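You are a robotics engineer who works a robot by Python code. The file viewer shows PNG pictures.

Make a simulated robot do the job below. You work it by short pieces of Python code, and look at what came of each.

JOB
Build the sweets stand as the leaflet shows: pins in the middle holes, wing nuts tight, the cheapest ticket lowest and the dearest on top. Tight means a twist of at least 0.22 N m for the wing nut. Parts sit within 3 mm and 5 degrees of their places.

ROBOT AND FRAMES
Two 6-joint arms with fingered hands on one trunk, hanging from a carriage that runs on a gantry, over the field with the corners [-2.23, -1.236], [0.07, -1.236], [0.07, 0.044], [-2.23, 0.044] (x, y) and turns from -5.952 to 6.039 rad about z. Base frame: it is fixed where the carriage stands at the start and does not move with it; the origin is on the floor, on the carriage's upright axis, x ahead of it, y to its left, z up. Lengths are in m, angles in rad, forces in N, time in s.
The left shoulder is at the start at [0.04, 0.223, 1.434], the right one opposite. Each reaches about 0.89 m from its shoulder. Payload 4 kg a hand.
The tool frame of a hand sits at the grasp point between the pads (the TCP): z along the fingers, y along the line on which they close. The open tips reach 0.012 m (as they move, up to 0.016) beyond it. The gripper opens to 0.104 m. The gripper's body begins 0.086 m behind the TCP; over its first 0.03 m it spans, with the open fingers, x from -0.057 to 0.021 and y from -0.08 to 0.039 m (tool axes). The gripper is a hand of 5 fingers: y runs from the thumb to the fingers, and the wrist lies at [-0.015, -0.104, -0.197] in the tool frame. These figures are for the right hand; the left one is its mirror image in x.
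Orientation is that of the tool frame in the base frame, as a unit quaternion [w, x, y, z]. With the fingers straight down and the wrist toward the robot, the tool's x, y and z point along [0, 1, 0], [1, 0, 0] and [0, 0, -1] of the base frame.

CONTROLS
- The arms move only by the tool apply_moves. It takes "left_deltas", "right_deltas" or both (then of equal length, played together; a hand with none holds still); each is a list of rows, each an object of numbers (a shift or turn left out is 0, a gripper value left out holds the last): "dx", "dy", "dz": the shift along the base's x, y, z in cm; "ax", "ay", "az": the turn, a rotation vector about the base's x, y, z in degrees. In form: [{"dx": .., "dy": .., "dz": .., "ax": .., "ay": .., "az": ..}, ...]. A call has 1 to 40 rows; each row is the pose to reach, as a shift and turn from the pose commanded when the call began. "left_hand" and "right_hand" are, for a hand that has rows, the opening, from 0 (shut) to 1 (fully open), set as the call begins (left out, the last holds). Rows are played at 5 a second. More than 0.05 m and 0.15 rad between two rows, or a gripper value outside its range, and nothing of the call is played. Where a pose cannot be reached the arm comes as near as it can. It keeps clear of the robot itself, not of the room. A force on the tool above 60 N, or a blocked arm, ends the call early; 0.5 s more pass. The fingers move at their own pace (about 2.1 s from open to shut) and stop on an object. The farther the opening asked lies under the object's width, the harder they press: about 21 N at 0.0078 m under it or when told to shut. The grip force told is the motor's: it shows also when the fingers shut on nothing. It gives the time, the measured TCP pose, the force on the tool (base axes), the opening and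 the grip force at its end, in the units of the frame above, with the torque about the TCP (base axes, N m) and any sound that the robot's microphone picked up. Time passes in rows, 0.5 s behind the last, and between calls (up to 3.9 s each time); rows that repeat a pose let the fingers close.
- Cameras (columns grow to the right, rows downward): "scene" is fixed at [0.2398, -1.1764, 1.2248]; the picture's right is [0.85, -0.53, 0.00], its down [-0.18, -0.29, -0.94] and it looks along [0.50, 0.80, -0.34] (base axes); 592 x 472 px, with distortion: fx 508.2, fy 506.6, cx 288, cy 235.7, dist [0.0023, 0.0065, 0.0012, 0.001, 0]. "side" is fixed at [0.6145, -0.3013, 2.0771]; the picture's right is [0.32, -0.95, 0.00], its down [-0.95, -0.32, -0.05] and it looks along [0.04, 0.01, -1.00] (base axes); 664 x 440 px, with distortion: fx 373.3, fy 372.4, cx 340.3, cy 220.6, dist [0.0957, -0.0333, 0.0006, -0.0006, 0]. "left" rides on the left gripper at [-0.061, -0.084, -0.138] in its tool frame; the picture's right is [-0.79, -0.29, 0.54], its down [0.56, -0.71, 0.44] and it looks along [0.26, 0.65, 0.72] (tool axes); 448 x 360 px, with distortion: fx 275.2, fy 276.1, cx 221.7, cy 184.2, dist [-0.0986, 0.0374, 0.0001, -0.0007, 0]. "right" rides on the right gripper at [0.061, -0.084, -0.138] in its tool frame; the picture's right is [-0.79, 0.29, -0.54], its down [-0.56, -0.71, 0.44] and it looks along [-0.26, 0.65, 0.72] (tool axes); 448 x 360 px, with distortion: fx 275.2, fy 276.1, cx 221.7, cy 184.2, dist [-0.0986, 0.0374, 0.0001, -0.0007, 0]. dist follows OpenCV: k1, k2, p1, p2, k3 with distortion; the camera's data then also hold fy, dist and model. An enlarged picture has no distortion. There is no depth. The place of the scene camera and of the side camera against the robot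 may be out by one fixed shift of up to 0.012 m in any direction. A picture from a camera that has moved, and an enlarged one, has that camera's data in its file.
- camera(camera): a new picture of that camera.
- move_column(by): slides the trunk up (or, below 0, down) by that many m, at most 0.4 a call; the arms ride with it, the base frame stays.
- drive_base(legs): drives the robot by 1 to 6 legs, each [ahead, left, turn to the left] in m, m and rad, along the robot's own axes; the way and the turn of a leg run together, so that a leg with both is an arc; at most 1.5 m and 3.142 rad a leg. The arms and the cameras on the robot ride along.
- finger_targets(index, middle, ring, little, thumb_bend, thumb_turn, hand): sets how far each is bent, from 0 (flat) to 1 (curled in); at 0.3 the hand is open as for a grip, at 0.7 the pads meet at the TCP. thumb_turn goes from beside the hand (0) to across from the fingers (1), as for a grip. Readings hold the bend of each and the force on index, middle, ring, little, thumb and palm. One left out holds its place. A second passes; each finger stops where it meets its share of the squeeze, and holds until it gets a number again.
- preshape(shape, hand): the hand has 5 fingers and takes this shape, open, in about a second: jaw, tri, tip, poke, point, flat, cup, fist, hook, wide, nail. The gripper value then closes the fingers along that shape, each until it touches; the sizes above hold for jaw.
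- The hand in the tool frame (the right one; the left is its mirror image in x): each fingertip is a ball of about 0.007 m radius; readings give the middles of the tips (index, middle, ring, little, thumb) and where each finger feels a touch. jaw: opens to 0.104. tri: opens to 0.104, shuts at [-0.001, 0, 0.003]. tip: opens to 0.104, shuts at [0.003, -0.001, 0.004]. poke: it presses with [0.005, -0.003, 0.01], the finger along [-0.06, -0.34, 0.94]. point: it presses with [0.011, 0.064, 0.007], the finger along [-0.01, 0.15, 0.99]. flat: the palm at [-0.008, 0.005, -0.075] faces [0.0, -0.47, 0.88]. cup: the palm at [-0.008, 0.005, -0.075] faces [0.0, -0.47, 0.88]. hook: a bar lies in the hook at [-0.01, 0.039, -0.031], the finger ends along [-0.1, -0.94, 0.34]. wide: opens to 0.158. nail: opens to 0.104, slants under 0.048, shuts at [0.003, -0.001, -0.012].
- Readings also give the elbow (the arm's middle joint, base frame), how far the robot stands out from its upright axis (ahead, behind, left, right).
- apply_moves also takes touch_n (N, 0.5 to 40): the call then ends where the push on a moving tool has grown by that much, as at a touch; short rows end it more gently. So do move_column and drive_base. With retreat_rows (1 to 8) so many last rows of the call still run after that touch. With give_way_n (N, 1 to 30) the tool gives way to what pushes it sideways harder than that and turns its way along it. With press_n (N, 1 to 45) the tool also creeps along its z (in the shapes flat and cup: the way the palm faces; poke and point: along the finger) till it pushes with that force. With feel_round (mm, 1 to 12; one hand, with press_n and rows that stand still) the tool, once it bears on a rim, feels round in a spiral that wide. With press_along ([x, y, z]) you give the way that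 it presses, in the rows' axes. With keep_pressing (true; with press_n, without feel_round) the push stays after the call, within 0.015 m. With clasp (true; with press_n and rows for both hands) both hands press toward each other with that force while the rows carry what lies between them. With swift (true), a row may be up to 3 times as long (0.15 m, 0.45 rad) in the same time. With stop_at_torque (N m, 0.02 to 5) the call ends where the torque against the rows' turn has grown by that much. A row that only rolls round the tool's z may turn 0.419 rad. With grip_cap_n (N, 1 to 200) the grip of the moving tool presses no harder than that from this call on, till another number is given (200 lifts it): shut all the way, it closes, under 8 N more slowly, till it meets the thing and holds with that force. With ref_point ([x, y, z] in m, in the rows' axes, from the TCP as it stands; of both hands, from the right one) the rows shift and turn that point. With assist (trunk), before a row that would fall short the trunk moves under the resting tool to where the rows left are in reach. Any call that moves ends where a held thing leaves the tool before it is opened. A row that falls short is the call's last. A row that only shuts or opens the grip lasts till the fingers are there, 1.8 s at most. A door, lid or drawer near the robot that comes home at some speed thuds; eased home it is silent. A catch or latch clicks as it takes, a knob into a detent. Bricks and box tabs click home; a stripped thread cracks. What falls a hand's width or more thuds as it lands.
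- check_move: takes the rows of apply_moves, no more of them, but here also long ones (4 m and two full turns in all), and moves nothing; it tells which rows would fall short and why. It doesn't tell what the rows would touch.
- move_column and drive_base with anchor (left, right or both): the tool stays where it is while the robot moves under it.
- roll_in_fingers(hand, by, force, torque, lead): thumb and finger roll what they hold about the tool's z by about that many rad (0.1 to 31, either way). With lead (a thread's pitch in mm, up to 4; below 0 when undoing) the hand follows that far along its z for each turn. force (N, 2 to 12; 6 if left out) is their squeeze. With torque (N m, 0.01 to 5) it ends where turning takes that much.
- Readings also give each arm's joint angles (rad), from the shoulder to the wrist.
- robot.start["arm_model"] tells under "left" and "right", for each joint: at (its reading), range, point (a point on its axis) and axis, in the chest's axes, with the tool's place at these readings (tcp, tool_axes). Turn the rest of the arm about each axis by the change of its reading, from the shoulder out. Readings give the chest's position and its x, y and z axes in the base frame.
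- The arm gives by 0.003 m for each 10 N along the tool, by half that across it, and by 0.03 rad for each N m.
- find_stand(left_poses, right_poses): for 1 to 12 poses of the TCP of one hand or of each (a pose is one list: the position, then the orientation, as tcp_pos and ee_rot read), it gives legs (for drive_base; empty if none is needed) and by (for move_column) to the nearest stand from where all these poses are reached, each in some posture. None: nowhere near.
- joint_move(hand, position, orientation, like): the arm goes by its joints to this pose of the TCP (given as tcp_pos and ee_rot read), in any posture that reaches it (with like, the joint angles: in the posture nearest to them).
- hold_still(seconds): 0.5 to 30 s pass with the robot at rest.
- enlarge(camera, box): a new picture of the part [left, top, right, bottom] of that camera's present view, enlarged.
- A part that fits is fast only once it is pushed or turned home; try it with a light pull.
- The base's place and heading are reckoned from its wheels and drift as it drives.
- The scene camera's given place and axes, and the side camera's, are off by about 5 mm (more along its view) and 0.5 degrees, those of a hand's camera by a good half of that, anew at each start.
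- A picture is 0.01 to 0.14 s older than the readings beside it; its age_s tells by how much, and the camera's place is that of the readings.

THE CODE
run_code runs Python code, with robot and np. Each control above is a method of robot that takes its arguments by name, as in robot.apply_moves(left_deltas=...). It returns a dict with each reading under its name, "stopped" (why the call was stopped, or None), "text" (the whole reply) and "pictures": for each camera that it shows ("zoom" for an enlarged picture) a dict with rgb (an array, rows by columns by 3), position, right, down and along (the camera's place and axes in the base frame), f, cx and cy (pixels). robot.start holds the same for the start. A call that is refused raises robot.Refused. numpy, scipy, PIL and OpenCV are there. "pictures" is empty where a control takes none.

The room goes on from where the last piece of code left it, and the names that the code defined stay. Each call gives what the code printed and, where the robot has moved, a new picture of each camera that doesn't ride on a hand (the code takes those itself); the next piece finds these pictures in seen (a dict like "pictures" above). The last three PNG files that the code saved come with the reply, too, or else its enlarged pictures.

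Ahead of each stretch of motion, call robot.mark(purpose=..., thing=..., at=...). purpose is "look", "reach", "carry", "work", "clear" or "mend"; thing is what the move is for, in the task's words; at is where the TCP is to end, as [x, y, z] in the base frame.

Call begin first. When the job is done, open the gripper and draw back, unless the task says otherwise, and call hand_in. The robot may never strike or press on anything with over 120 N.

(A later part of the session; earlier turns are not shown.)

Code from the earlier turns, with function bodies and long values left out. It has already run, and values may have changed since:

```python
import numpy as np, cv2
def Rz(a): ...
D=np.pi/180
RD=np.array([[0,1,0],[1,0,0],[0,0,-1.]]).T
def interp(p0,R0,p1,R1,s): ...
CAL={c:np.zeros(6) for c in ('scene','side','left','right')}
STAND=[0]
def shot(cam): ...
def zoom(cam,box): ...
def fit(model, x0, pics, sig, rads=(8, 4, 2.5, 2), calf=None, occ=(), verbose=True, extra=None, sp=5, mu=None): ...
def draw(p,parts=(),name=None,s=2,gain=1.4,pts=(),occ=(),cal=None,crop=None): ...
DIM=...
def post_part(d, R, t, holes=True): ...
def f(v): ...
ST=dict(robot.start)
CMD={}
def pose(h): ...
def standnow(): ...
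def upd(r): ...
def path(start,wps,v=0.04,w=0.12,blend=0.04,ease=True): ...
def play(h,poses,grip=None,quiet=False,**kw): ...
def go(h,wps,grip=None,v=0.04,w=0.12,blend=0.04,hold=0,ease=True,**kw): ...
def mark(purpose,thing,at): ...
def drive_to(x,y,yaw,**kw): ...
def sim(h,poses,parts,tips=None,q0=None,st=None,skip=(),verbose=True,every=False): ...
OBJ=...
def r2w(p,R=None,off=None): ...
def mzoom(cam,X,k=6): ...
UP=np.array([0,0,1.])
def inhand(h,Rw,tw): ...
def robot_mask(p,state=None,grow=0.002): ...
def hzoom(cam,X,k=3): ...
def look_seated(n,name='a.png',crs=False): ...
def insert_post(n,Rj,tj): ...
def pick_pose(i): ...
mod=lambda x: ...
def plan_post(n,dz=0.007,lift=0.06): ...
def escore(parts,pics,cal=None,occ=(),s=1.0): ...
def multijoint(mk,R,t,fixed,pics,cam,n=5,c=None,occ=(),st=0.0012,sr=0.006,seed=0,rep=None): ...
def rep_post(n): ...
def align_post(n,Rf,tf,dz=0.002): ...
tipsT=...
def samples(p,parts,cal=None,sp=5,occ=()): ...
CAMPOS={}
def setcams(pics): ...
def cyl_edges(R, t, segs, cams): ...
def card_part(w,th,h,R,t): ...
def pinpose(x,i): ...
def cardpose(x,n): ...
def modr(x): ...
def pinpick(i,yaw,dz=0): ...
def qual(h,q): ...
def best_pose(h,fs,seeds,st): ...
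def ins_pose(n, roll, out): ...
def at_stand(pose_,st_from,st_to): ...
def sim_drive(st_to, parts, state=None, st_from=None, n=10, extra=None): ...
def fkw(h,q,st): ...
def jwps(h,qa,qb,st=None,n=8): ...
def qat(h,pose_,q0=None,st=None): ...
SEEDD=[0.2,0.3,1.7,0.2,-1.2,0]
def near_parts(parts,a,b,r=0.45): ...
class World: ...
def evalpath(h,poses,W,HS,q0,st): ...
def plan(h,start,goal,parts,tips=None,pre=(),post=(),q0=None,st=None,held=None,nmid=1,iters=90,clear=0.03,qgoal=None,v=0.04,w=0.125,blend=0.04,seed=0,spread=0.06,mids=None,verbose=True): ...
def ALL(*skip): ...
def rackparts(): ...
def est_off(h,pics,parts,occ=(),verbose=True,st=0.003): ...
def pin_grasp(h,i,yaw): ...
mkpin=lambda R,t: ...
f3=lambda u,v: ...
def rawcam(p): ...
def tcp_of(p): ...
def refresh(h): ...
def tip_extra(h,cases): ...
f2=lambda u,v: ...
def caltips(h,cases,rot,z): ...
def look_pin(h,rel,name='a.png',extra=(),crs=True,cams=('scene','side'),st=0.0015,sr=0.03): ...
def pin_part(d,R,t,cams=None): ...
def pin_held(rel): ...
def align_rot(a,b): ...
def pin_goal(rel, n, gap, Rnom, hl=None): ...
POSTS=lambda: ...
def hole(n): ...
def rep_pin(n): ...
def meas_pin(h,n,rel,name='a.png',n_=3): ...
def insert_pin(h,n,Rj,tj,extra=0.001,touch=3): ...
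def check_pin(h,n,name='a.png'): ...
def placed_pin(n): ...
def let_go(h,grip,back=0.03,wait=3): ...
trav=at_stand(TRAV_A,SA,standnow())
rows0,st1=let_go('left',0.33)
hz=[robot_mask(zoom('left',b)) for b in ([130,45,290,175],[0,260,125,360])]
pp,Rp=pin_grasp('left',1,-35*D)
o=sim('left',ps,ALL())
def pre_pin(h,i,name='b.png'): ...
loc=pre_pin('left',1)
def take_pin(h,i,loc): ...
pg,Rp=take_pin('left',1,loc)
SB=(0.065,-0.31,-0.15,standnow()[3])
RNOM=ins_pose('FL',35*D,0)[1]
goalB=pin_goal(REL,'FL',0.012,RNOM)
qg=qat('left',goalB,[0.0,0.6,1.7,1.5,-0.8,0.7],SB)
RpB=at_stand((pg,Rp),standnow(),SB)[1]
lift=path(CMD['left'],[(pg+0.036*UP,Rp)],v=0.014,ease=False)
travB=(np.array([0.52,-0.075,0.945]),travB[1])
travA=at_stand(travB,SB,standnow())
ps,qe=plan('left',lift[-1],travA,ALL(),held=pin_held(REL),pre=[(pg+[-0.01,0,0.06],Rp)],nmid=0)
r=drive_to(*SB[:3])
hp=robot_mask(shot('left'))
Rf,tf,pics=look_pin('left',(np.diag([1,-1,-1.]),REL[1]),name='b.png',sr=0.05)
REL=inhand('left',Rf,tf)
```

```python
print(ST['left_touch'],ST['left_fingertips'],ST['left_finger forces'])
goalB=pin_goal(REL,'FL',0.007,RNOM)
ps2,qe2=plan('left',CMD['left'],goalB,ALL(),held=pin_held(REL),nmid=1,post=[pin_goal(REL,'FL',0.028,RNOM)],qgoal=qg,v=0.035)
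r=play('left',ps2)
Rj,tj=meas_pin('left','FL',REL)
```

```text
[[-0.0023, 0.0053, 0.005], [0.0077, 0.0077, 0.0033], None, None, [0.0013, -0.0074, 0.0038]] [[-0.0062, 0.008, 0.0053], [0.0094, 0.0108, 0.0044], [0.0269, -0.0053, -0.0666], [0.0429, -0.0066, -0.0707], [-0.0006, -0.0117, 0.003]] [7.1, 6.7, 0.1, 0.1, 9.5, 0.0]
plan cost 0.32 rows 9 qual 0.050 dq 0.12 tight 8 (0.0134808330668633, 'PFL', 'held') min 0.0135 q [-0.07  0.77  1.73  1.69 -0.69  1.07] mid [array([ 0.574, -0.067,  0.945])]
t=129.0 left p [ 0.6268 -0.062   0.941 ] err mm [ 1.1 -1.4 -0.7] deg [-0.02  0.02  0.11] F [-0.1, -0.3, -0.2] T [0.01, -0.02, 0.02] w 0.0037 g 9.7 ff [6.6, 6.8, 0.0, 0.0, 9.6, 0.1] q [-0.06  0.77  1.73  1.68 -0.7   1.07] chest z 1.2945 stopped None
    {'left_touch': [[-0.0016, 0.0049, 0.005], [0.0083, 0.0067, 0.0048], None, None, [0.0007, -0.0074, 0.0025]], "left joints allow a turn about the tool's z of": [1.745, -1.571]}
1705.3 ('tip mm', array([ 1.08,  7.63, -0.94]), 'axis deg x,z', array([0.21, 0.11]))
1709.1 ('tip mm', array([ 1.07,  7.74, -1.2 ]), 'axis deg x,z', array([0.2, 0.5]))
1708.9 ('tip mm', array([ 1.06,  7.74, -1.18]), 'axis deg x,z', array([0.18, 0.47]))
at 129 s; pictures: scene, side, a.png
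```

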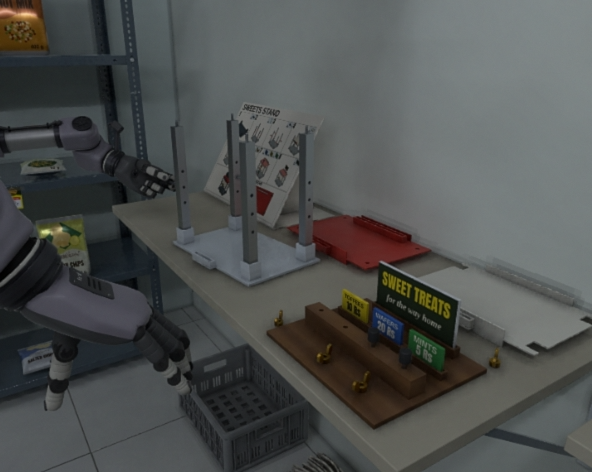

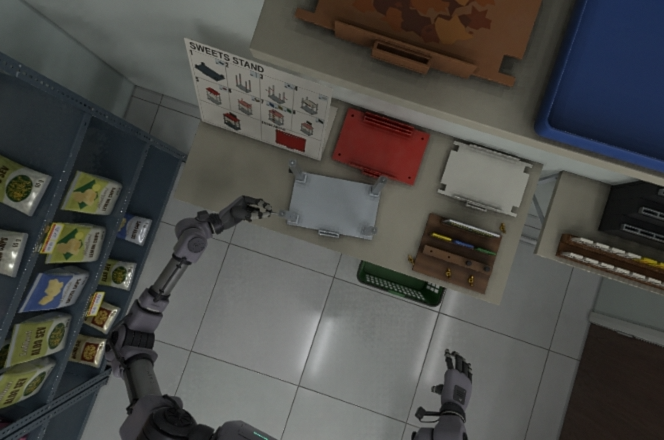

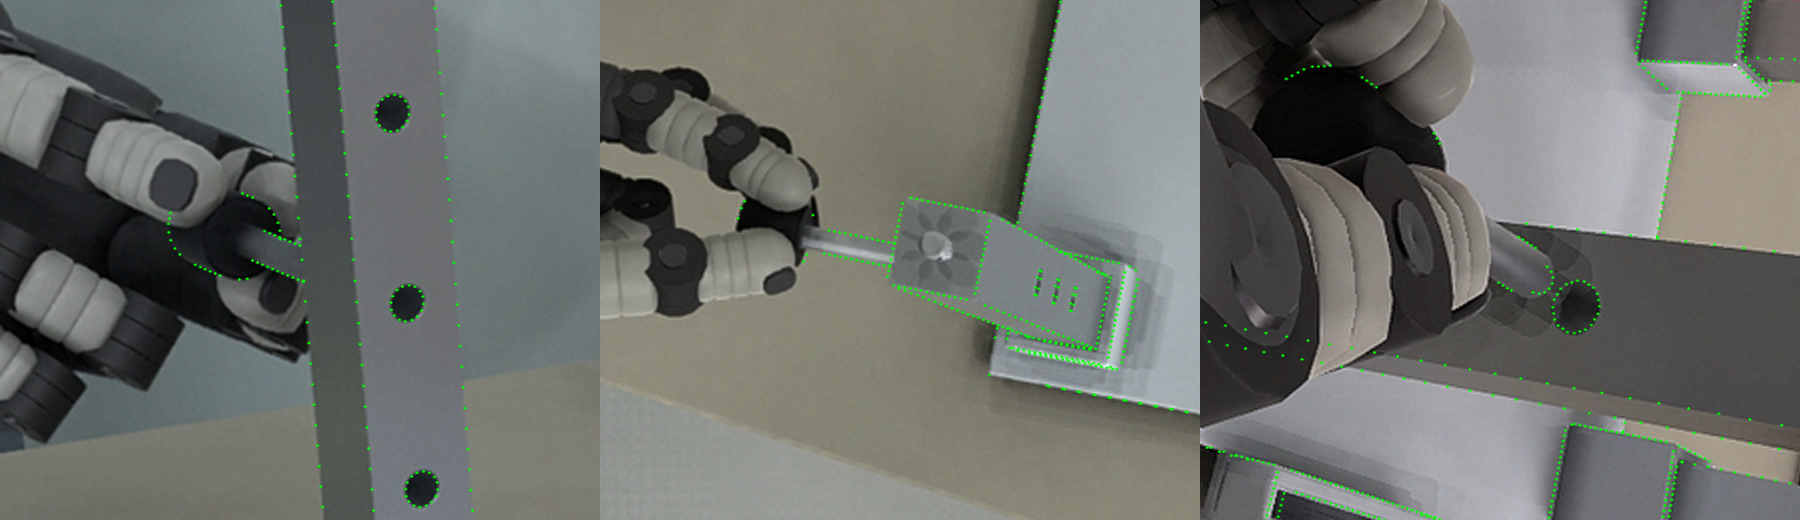

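```python
REL=insert_pin('left','FL',Rj,tj)
check_pin('left','FL')
```

```text
t=132.3 left p [ 0.6299 -0.1074  0.9418] err mm [-0.1 -1.1 -0.8] deg [-0.14 -0.09  0.23] F [0.6, 0.0, 0.5] T [-0.02, 0.01, -0.01] w 0.0037 g 9.9 ff [6.4, 7.0, 0.1, 0.0, 9.6, 0.0] q [-0.04  0.62  1.79  1.45 -0.74  1.2 ] chest z 1.2945 stopped None
    {'left_touch': [[-0.002, 0.0059, 0.0052], [0.0081, 0.0076, 0.004], None, None, [0.0009, -0.0075, 0.005]], "left joints allow a turn about the tool's z of": [0.349, -1.745]}
went mm 46.91714673191663 of 44.94423908176117
at 132 s; pictures: scene, side, a.png
```

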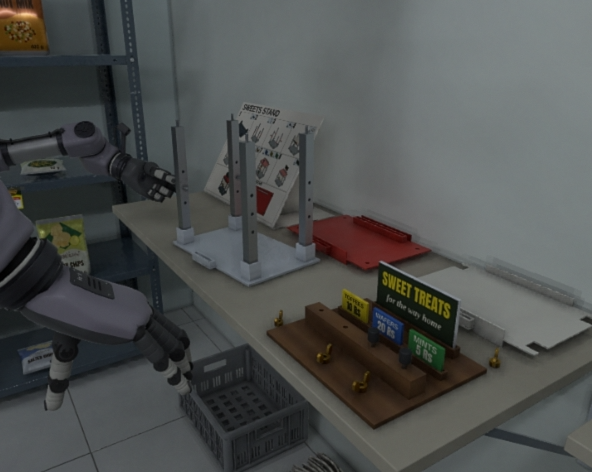

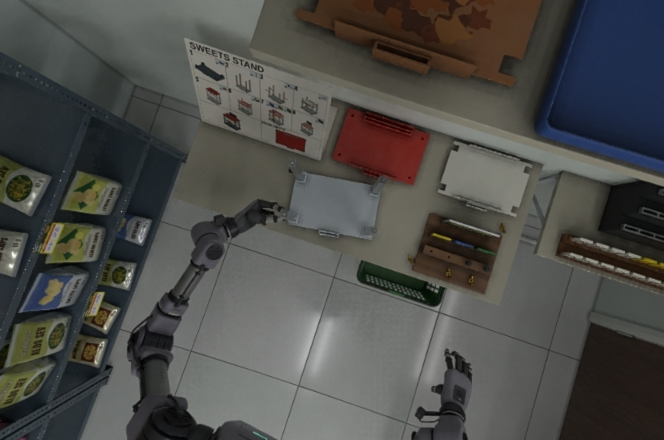

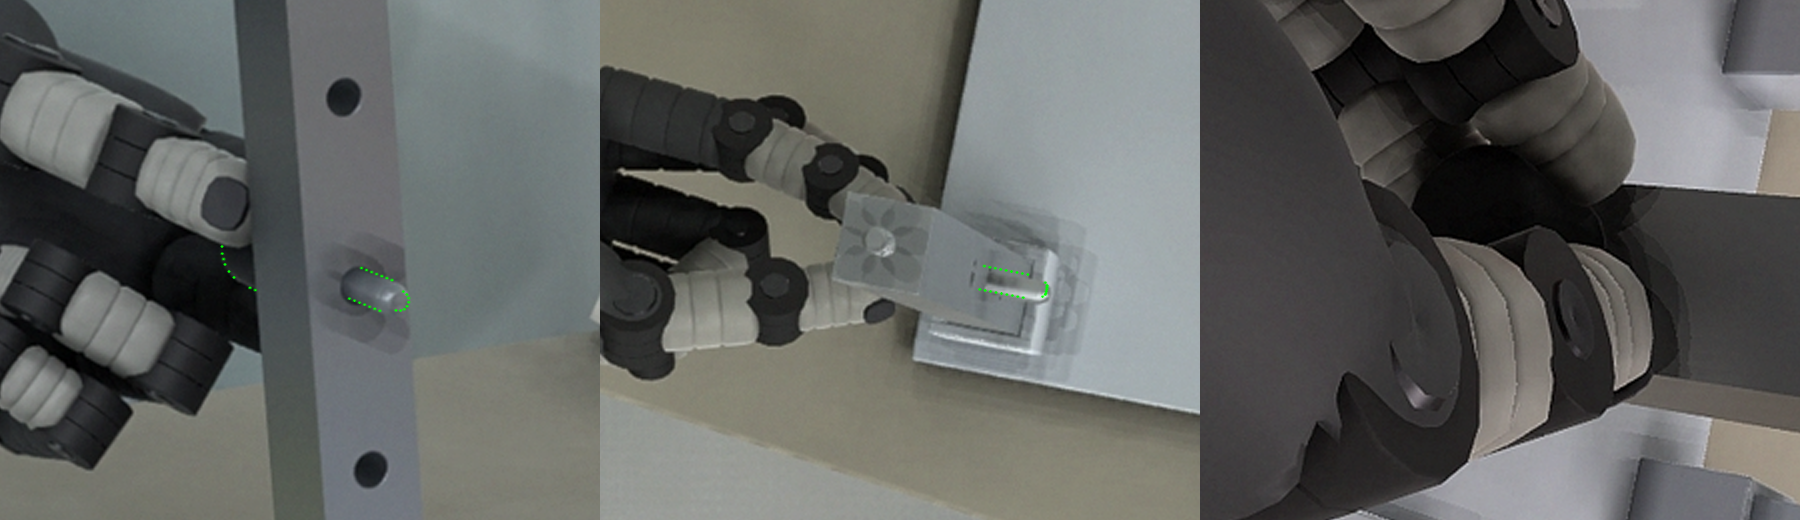

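```python
OBJ['pinFL']=placed_pin('FL')
rows0,st1=let_go('left',0.33)
park=(np.array([0.48,-0.05,0.95]),interp(*st1,st1[0],Rz(-10*D)@RD,0.45)[1]); qb=qat('left',park,[-0.2,0.5,2.2,0.9,-1.1,0.8]); print(qb)
ps,qe=plan('left',st1,park,ALL(),tipsT,qgoal=qb,nmid=1,iters=60)
z=standnow()[3]
for SC in [(0.065,-0.5,0.5,z),(0.065,-0.5,0.4,z),(0.065,-0.55,0.55,z),(0.065,-0.45,0.45,z)]:
    print(SC)
    for i in (2,3): print(' pin',i,[(a,round(best_pose('right',[(a,[pinpick(i,a*D)])],[SEEDD],SC)[0],3)) for a in (-15,0,15,30)])
    for n in ('FR','BR'): print(' ',n,[(a,round(best_pose('right',[(a,[ins_pose(n,a*D,0.05),ins_pose(n,a*D,0)])],[[0.2,0.5,1.5,1.3,-0.8,0.3]],SC)[0],3)) for a in (0,15,30,45,60)])
SC=(0.065,-0.52,0.5,z)
sim_drive(SC,ALL(),{'left':(qe,tipsT)})
```

```text
IK error 0.03602987698327473 [-0.7885  1.4464  1.9343 -0.7766  0.1441  3.002 ]
[-0.7885  1.4464  1.9343 -0.7766  0.1441  3.002 ]
NO PATH
(0.065, -0.5, 0.5, 1.2945)
 pin 2 [(-15, np.float64(0.089)), (0, np.float64(0.08)), (15, np.float64(0.072)), (30, np.float64(0.066))]
 pin 3 [(-15, np.float64(0.066)), (0, np.float64(0.051)), (15, np.float64(0.034)), (30, np.float64(0.023))]
  FR [(0, np.float64(0.045)), (15, np.float64(0.051)), (30, np.float64(0.067)), (45, np.float64(0.082)), (60, np.float64(0.094))]
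  BR [(0, np.float64(0.037)), (15, np.float64(0.047)), (30, np.float64(0.057)), (45, np.float64(0.063)), (60, np.float64(0.06))]
(0.065, -0.5, 0.4, 1.2945)
 pin 2 [(-15, np.float64(0.107)), (0, np.float64(0.101)), (15, np.float64(0.096)), (30, np.float64(0.093))]
 pin 3 [(-15, np.float64(0.094)), (0, np.float64(0.087)), (15, np.float64(0.081)), (30, np.float64(0.076))]
  FR [(0, np.float64(0.055)), (15, np.float64(0.064)), (30, np.float64(0.078)), (45, np.float64(0.092)), (60, np.float64(0.102))]
  BR [(0, np.float64(0.01)), (15, np.float64(0.038)), (30, np.float64(0.049)), (45, np.float64(0.052)), (60, np.float64(0.043))]
(0.065, -0.55, 0.55, 1.2945)
 pin 2 [(-15, np.float64(0.094)), (0, np.float64(0.086)), (15, np.float64(0.078)), (30, np.float64(0.072))]
 pin 3 [(-15, np.float64(0.072)), (0, np.float64(0.059)), (15, np.float64(0.044)), (30, np.float64(0.03))]
  FR [(0, np.float64(0.04)), (15, np.float64(0.052)), (30, np.float64(0.07)), (45, np.float64(0.084)), (60, np.float64(0.096))]
  BR [(0, np.float64(0.035)), (15, np.float64(0.044)), (30, np.float64(0.056)), (45, np.float64(0.064)), (60, np.float64(0.063))]
(0.065, -0.45, 0.45, 1.2945)
 pin 2 [(-15, np.float64(0.085)), (0, np.float64(0.076)), (15, np.float64(0.067)), (30, np.float64(0.061))]
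 pin 3 [(-15, np.float64(0.061)), (0, np.float64(0.046)), (15, np.float64(0.032)), (30, np.float64(0.027))]
  FR [(0, np.float64(0.049)), (15, np.float64(0.053)), (30, np.float64(0.065)), (45, np.float64(0.08)), (60, np.float64(0.093))]
  BR [(0, np.float64(0.031)), (15, np.float64(0.046)), (30, np.float64(0.055)), (45, np.float64(0.059)), (60, np.float64(0.054))]
Traceback (most recent call last):
  File "code77", line 11, in <module>
    sim_drive(SC,ALL(),{'left':(qe,tipsT)})
    ~~~~~~~~~^^^^^^^^^^^^^^^^^^^^^^^^^^^^^^
TypeError: 'NoneType' object is not subscriptable
at 132 s; pictures: none, as the robot has not moved
```

```python
park=(np.array([0.51,-0.085,0.95]),Rz(-15*D)@RD); qb=qat('left',park,SEEDD); print(qb)
ps,qe=plan('left',st1,park,ALL(),tipsT,qgoal=qb,nmid=1,iters=80)
SC=(0.065,-0.52,0.47,z)
sim_drive(SC,ALL(),{'left':(qe,tipsT)})
if ps is not None:
    mark('clear','pin',park[0])
    r=play('left',rows0+ps,grip=0.33)
    check_pin('left','FL','c.png')
    mark('reach','pin',pinpick(2,0)[0])
    r=drive_to(*SC[:3]); CAL['off%d'%STAND[0]]=np.array([0.004,-0.005,0.003])
    hp=robot_mask(shot('right')); CAMPOS.clear(); setcams([hp])
    draw(hp,rackparts()+POSTS()+[OBJ['white'],OBJ['red'],OBJ['base']],'a.png',s=3,occ=[OBJ['rack']]);
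```

```text
[-0.0405  0.2122  2.3753  0.2293 -1.669   0.0735]
plan cost 0.69 rows 17 qual 0.028 dq 0.14 tight 7 (0.021170226321611883, 'pinFL', 'tip') min 0.0201 q [-0.04  0.21  2.38  0.23 -1.67  0.07] mid [array([ 0.548, -0.071,  0.936])]
drive left (0.0668, 'PFL', 'finger') ends [ 0.3025 -0.0757  0.95  ]
drive right (0.0843, 'pin2', 'tip') ends [ 0.526  -0.6883  0.9068]
t=138.4 left p [ 0.5094 -0.0859  0.9511] err mm [-0.6 -0.9  1.1] deg [0.02 0.16 0.3 ] F [0.2, -0.8, 0.2] T [-0.01, 0.02, 0.0] w 0.0351 g 0.0 ff [0.1, 0.0, 0.0, 0.0, 0.1, 0.0] q [-0.04  0.21  2.38  0.23 -1.67  0.08] chest z 1.2945 stopped None
    {"left joints allow a turn about the tool's z of": [1.571, -0.524]}
stand [ 0.0644 -0.5236  0.4785  1.2954] [0.065, -0.5254, 0.48] None
at 141 s; pictures: scene, side, c.png, a.png
```

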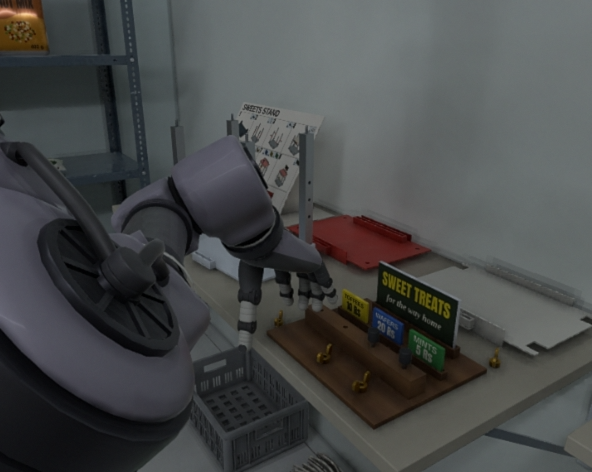

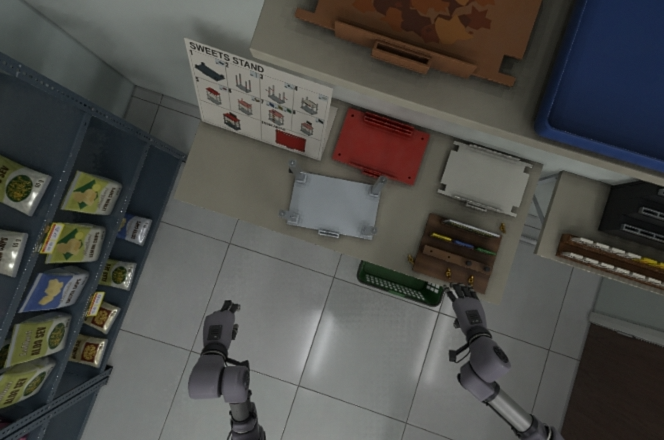

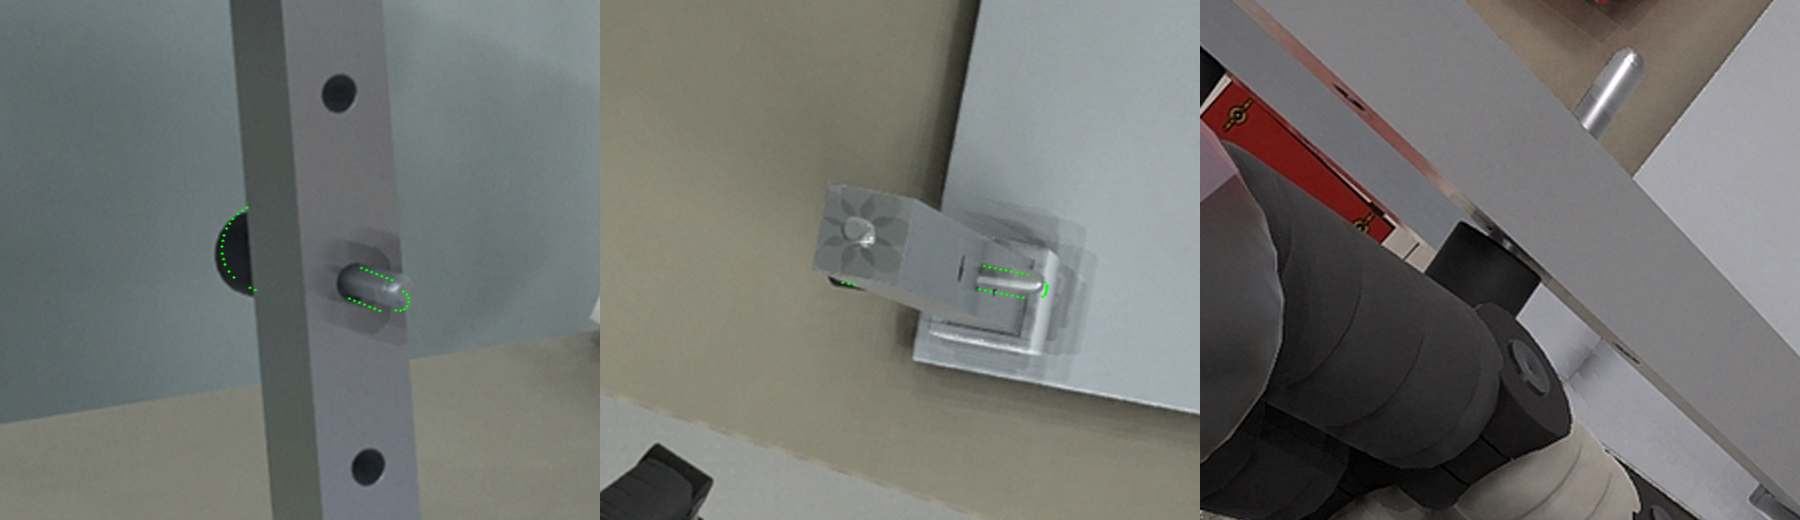

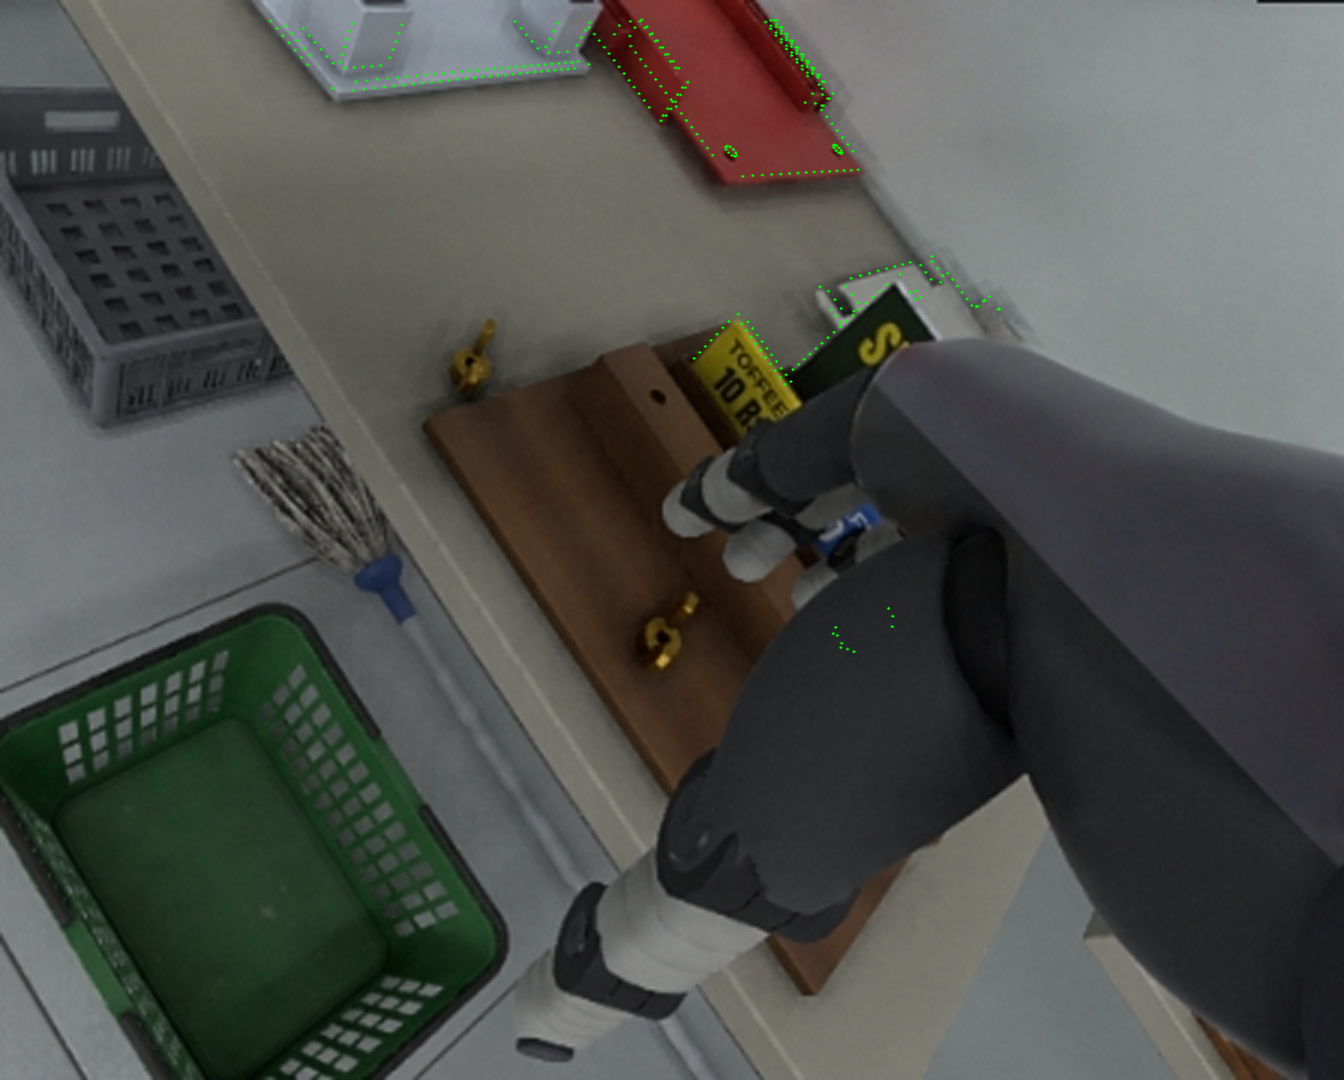

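```python
hz=[robot_mask(zoom('right',b)) for b in ([70,0,220,120],[180,0,330,140])]; CAMPOS.clear()
c=est_off('right',hz,lambda:rackparts()+[OBJ['base'],OBJ['red'],OBJ['white']],[OBJ['rack']])
pp,Rp=pin_grasp('right',2,0*D)
tipsTR=[[-a,b,c_] for a,b,c_ in tipsT]
r=upd(robot.preshape(shape='tri',hand='right'))
ps=path(CMD['right'],[(pp+0.05*UP+[-0.03,0,0],Rp),(pp+0.016*UP,Rp)],v=0.025,w=0.1)
o=sim('right',ps[-3:],ALL(),tipsTR); o2=sim('right',ps[:-3],ALL()); assert o['clear'][1]>0.003 and o2['clear'][1]>0.003
r=play('right',ps,grip=0.33)
loc=pre_pin('right',2)
```

```text
right n=273 med=0.30  right n=411 med=0.42
off6_x=0.0014(0.0007)  off6_y=-0.0025(0.0007)  off6_a=0.0001(0.0014)  right0=-0.0021(0.0004)  right1=0.0002(0.0004)  right2=-0.0027(0.0004)  right3=0.0018(0.0009)  right4=0.0037(0.0010)  right5=-0.0008(0.0011)
off6 [ 0.004 -0.005  0.003] -> [ 0.0014 -0.0025  0.0001]
{'n': 3, 'err': np.float64(0.0), 'margin': np.float64(0.46), 'sigma': np.float64(0.074), 'dq': np.float64(0.07), 'clear': (1, 0.0127, 'pin2', 'tip'), 'q': array([-0.1 ,  0.56,  1.95,  0.17, -1.29,  0.69])}
{'n': 6, 'err': np.float64(0.0), 'margin': np.float64(0.11), 'sigma': np.float64(0.02), 'dq': np.float64(0.1), 'clear': (5, 0.0336, 'pin2', 'tip'), 'q': array([-0.21,  0.65,  2.14,  0.21, -1.34,  0.77])}
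t=144.0 right p [ 0.6717 -0.7155  0.8724] err mm [-2.   1.5 -0.1] deg [-0.08  0.24  0.17] F [0.2, -1.0, -0.3] T [0.01, 0.05, 0.01] w 0.0342 g 0.1 ff [0.0, 0.1, 0.0, 0.0, 0.1, 0.1] q [-0.09  0.55  1.96  0.17 -1.3   0.69] chest z 1.2954 stopped None
    {"right joints allow a turn about the tool's z of": [1.396, -2.269]}
pin in tool frame [-0.0004 -0.0016  0.0281] shift {'x': np.float64(-0.002026554707327954), 'y': np.float64(0.0016607400115805026)}
at 144 s; pictures: scene, side, b.png
```

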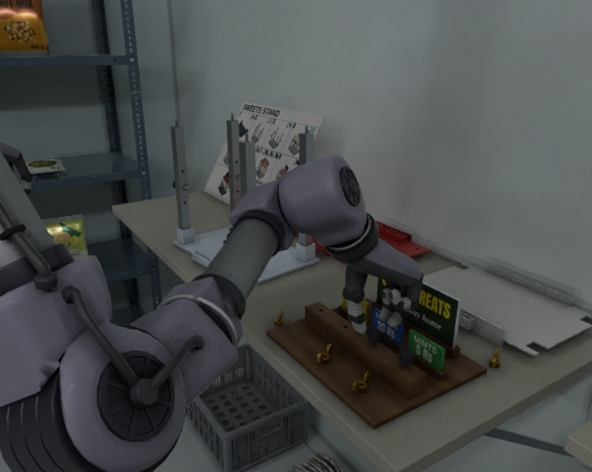

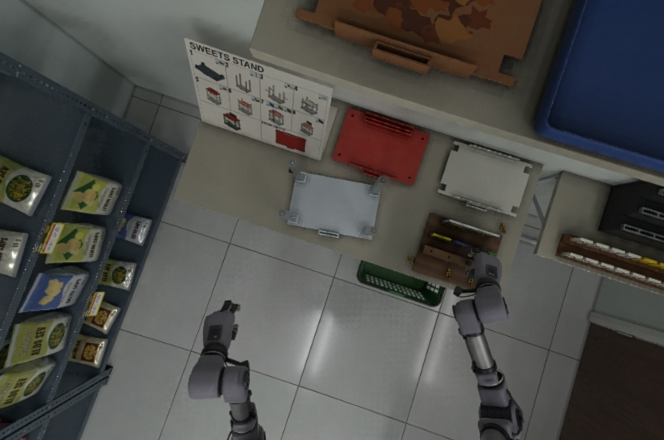

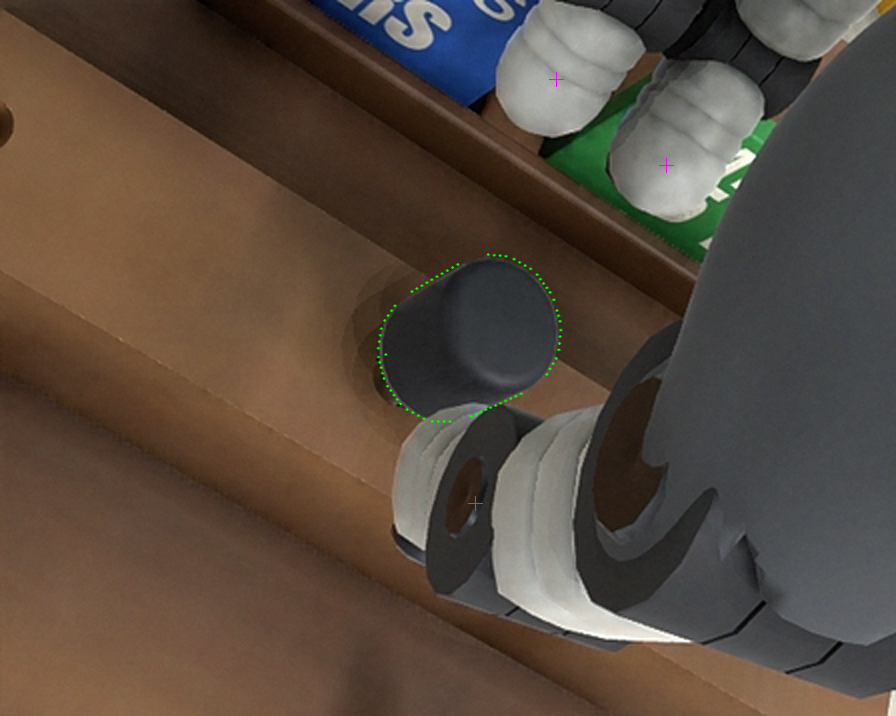

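```python
CAL['off%d'%STAND[0]]=CAL['off%d'%STAND[0]]+[0.001,-0.0008,0]
p,R=CMD['right']; tips=np.array(ST['right_fingertips'])@R.T+p
q=mzoom('scene',r2w(p),6); setcams([q]); draw(q,rackparts(),'a.png',s=2,gain=2,pts=[r2w(t) for t in tips],occ=[OBJ['rack']]);
```

```text
at 144 s; pictures: a.png
```

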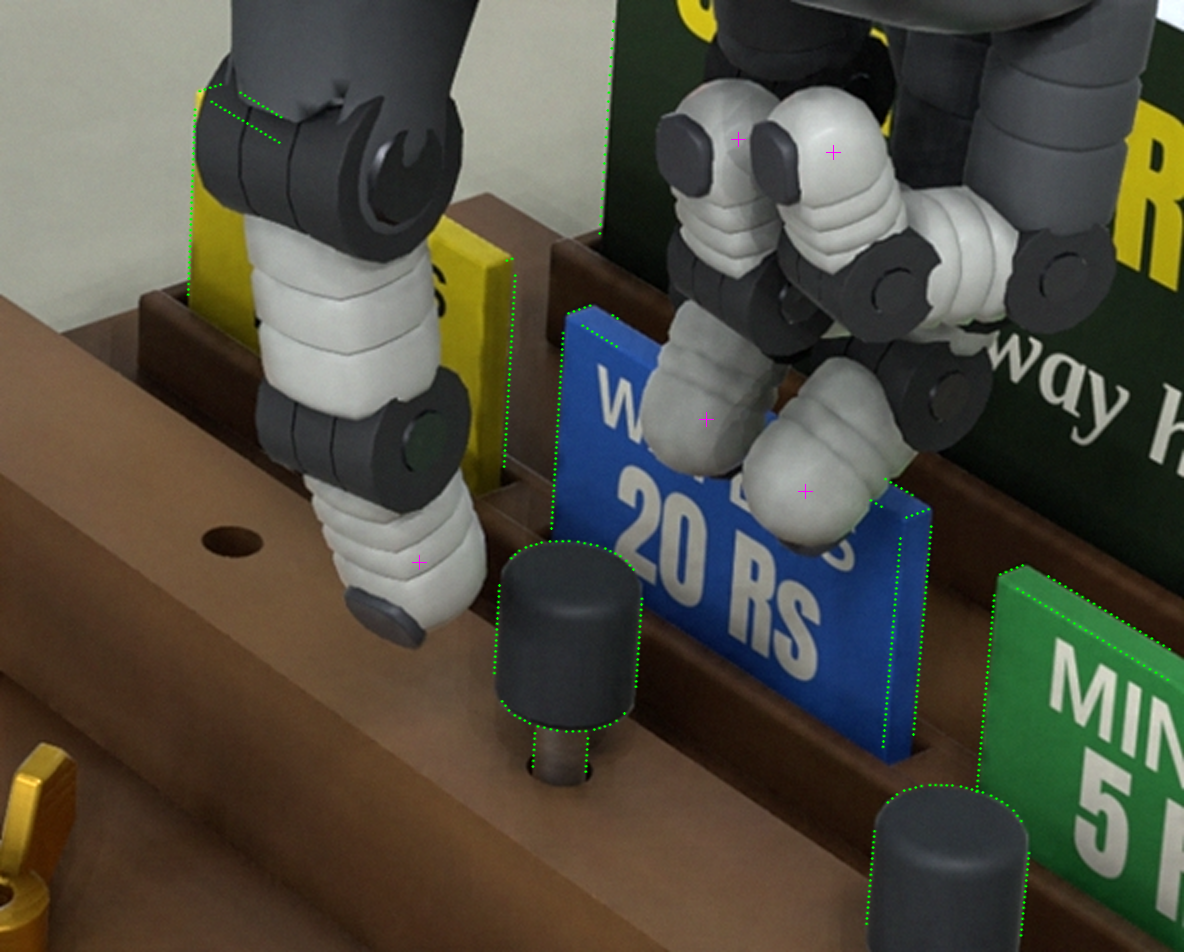

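```python
def take_pin(h,i,loc):
    m=1 if h=='left' else -1; p0,R0=CMD[h]
    d=loc-np.array([m*0.0003,-0.001,0.0125]); d[2]=0.3*d[2]+0.7*0.016
    pg=p0+R0@d
    go(h,[(pg,R0)],v=0.01)
    r=play(h,[(pg,R0)]*5,grip=0.0,grip_cap_n=14)
    return pg,R0
pg,Rp=take_pin('right',2,loc)
REL=(np.diag([1,-1,-1.]),np.array([-0.001,-0.0005,0.0125])); del OBJ['pin2']
RNOM=ins_pose('BR',35*D,0)[1]
goalB=pin_goal(REL,'BR',0.012,RNOM); qg=qat('right',goalB,[0.3,0.5,1.2,1.5,-0.9,0.5]); print(qg,qual('right',qg))
lift=path(CMD['right'],[(pg+0.036*UP,Rp)],v=0.014,ease=False)
ps,qe=plan('right',lift[-1],goalB,ALL(),held=pin_held(REL),pre=[(pg+[0,0.005,0.06],Rp)],nmid=1,post=[pin_goal(REL,'BR',0.035,RNOM)],qgoal=qg,v=0.035)
```

```text
t=145.2 right p [ 0.6712 -0.7147  0.8566] err mm [-1.9  2.4 -0. ] deg [-0.08  0.08  0.17] F [0.1, -0.2, -0.5] T [0.03, 0.03, 0.0] w 0.0343 g 0.0 ff [0.1, 0.0, 0.0, 0.1, 0.1, 0.0] q [-0.1   0.52  1.92  0.14 -1.25  0.67] chest z 1.2954 stopped None
    {"right joints allow a turn about the tool's z of": [1.571, -2.269]}
t=147.6 right p [ 0.6713 -0.7146  0.8577] err mm [-1.8  2.5  1.1] deg [-0.08  0.08  0.17] F [-1.9, 0.7, -0.4] T [-0.05, 0.04, 0.02] w 0.0088 g 13.9 ff [5.5, 6.5, 0.1, 0.1, 12.6, 0.0] q [-0.1   0.52  1.92  0.14 -1.25  0.67] chest z 1.2954 stopped None
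    {'left_mean force': [0.03, -0.16, -0.08], 'right_mean force': [-0.55, 0.22, 0.32], 'right_touch': [[0.0032, 0.0068, 0.0039], [-0.0069, 0.0067, 0.0029], None, None, [-0.0016, -0.0066, 0.0023]], "right joints allow a turn about the tool's z of": [1.571, -2.269]}
[ 0.5983  0.3111  1.04    1.3034 -0.9271  0.9134] 0.05728523361551805
plan cost 0.72 rows 16 qual 0.057 dq 0.12 tight 15 (0.00863161182428852, 'PBR', 'held') min 0.0086 q [ 0.6   0.31  1.04  1.3  -0.93  0.91] mid [array([ 0.784, -0.516,  0.956])]
at 148 s; pictures: scene, side
```

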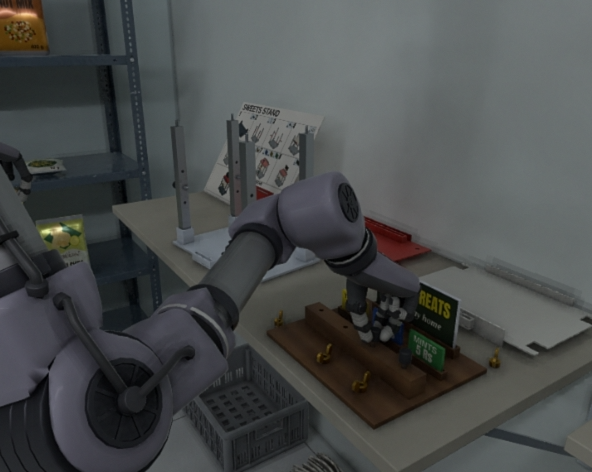

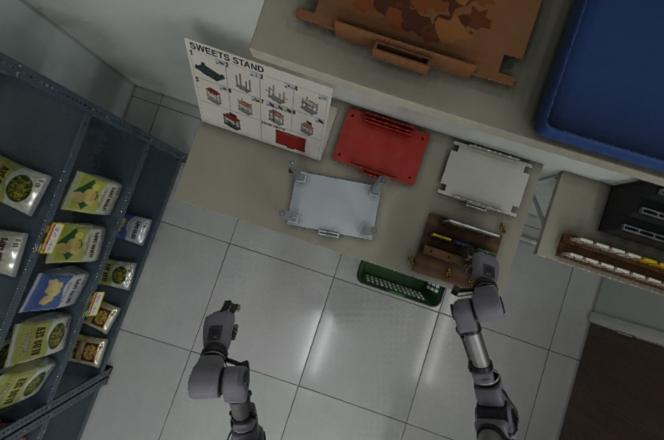

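```python
REL=(align_rot(np.array([0,0,-1.]),np.array([0.01,0.05,-1.]))@np.diag([1,-1,-1.]),np.array([-0.002,-0.001,0.012]))
goalB=pin_goal(REL,'BR',0.012,RNOM)
ps,qe=plan('right',lift[-1],goalB,ALL(),held=pin_held(REL),pre=[(pg+[0,0.005,0.06],Rp)],nmid=1,post=[pin_goal(REL,'BR',0.035,RNOM)],qgoal=qg,v=0.035)
mark('carry','pin',pin_goal(REL,'BR',-DIM['sL'],RNOM)[0])
r=play('right',lift+ps)
Rj,tj=meas_pin('right','BR',REL)
```

```text
plan cost 0.72 rows 16 qual 0.062 dq 0.12 tight 10 (0.0339449535548616, 'sign', 'finger') min 0.0086 q [ 0.56  0.3   1.12  1.22 -0.89  1.  ] mid [array([ 0.778, -0.513,  0.956])]
t=151.8 right p [ 0.8147 -0.4266  0.9383] err mm [-0.4  2.  -0.3] deg [-0.03  0.47  0.27] F [-0.2, -0.7, 0.3] T [0.03, 0.02, 0.0] w 0.0075 g 14.1 ff [7.4, 7.9, 0.0, 0.1, 12.4, 0.0] q [ 0.56  0.29  1.12  1.21 -0.89  1.01] chest z 1.2954 stopped None
    {'right_touch': [[0.0027, 0.0072, 0.0038], [-0.0073, 0.006, 0.0031], None, None, [-0.0007, -0.0065, 0.003]], "right joints allow a turn about the tool's z of": [0.873, -0.524]}
819.1 ('tip mm', array([  1.62, -12.6 ,  -2.28]), 'axis deg x,z', array([-0.44,  0.24]))
819.0 ('tip mm', array([  1.63, -12.6 ,  -2.28]), 'axis deg x,z', array([-0.47,  0.27]))
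818.8 ('tip mm', array([  1.66, -12.66,  -2.4 ]), 'axis deg x,z', array([-0.52,  0.43]))
at 152 s; pictures: scene, side, a.png
```

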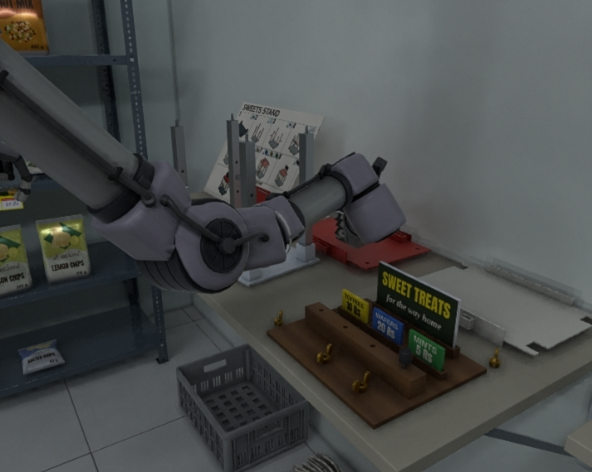

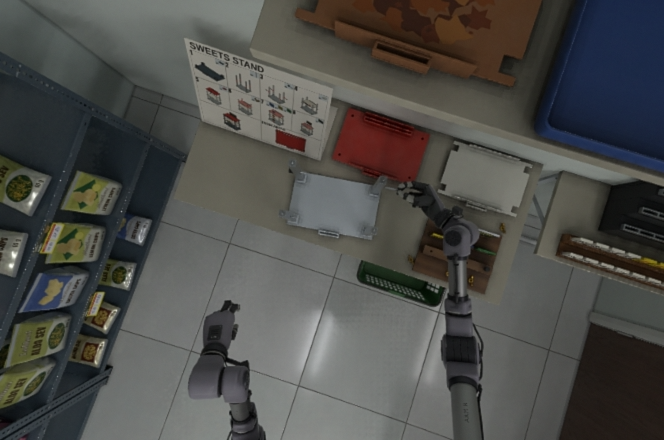

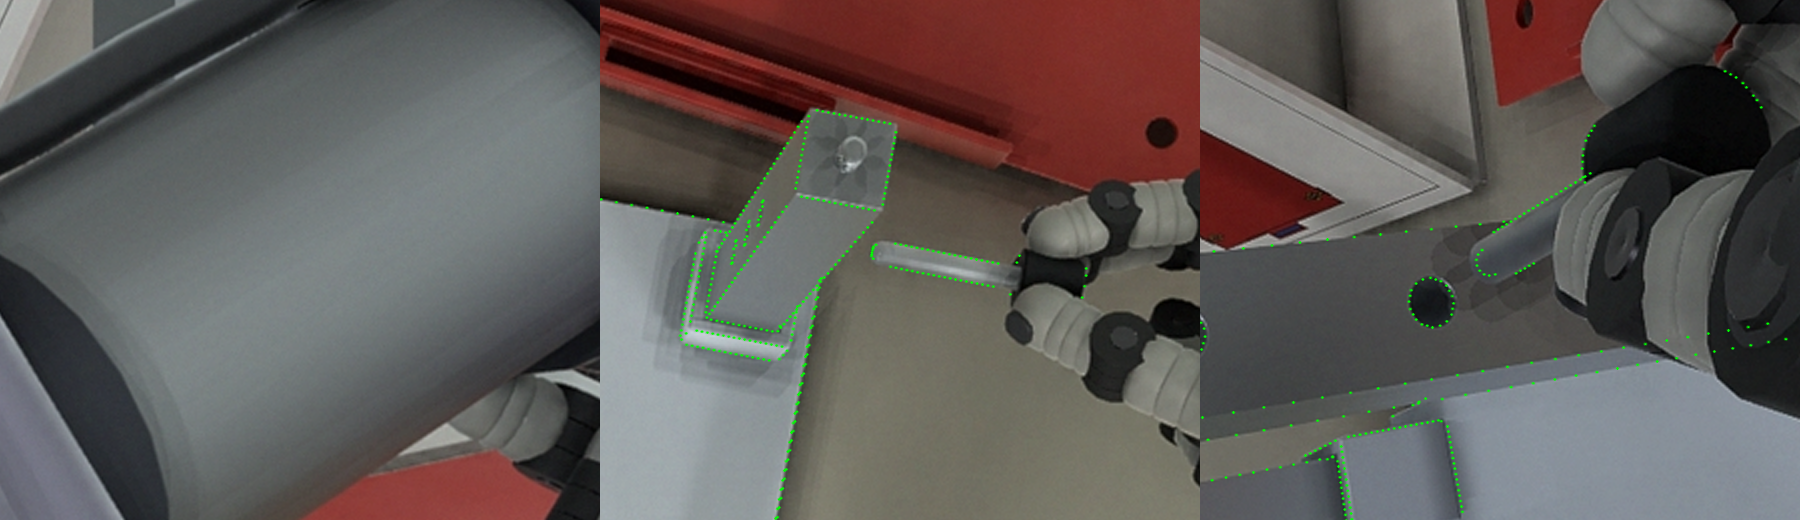

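```python
def insert_pin(h,n,Rj,tj,extra=0.001,touch=3):
    rel=inhand(h,Rj,tj); Rn=r2w(*CMD[h])[1]; c,u=hole(n); gap=(tj-Rj[:,2]*DIM['sL']-c)@u
    gs=([gap-0.004] if gap>0.009 else [])+[0.004,0.001,-0.002,-0.005]+list(np.linspace(-0.005,-DIM['sL']+0.003,7)[1:])+[-DIM['sL']+0.0005,-DIM['sL']-extra]
    ps=[pin_goal(rel,n,g,Rn) for g in gs]; mark('work','pin',ps[-1][0])
    p0=pose(h)[0].copy(); r=play(h,ps,touch_n=touch)
    print('went mm',(p0-pose(h)[0])@u*1000,'of',(gap+DIM['sL'])*1000)
    return rel
REL=insert_pin('right','BR',Rj,tj)
check_pin('right','BR')
```

```text
t=154.7 right p [ 0.8056 -0.3768  0.9408] err mm [-1.3  1.7  0.2] deg [-0.01 -0.02  0.24] F [0.4, -0.2, -0.9] T [-0.01, 0.01, 0.01] w 0.0075 g 14.5 ff [7.5, 8.4, 0.0, 0.1, 12.2, 0.0] q [ 0.59  0.19  1.1   1.11 -0.87  1.03] chest z 1.2954 stopped None
    {'right_touch': [[0.0026, 0.0074, 0.0046], [-0.007, 0.006, 0.0028], None, None, [-0.0011, -0.0064, 0.0031]], "right joints allow a turn about the tool's z of": [0.873, -0.524]}
went mm 50.570805138456286 of 49.802234023903324
at 155 s; pictures: scene, side, a.png
```

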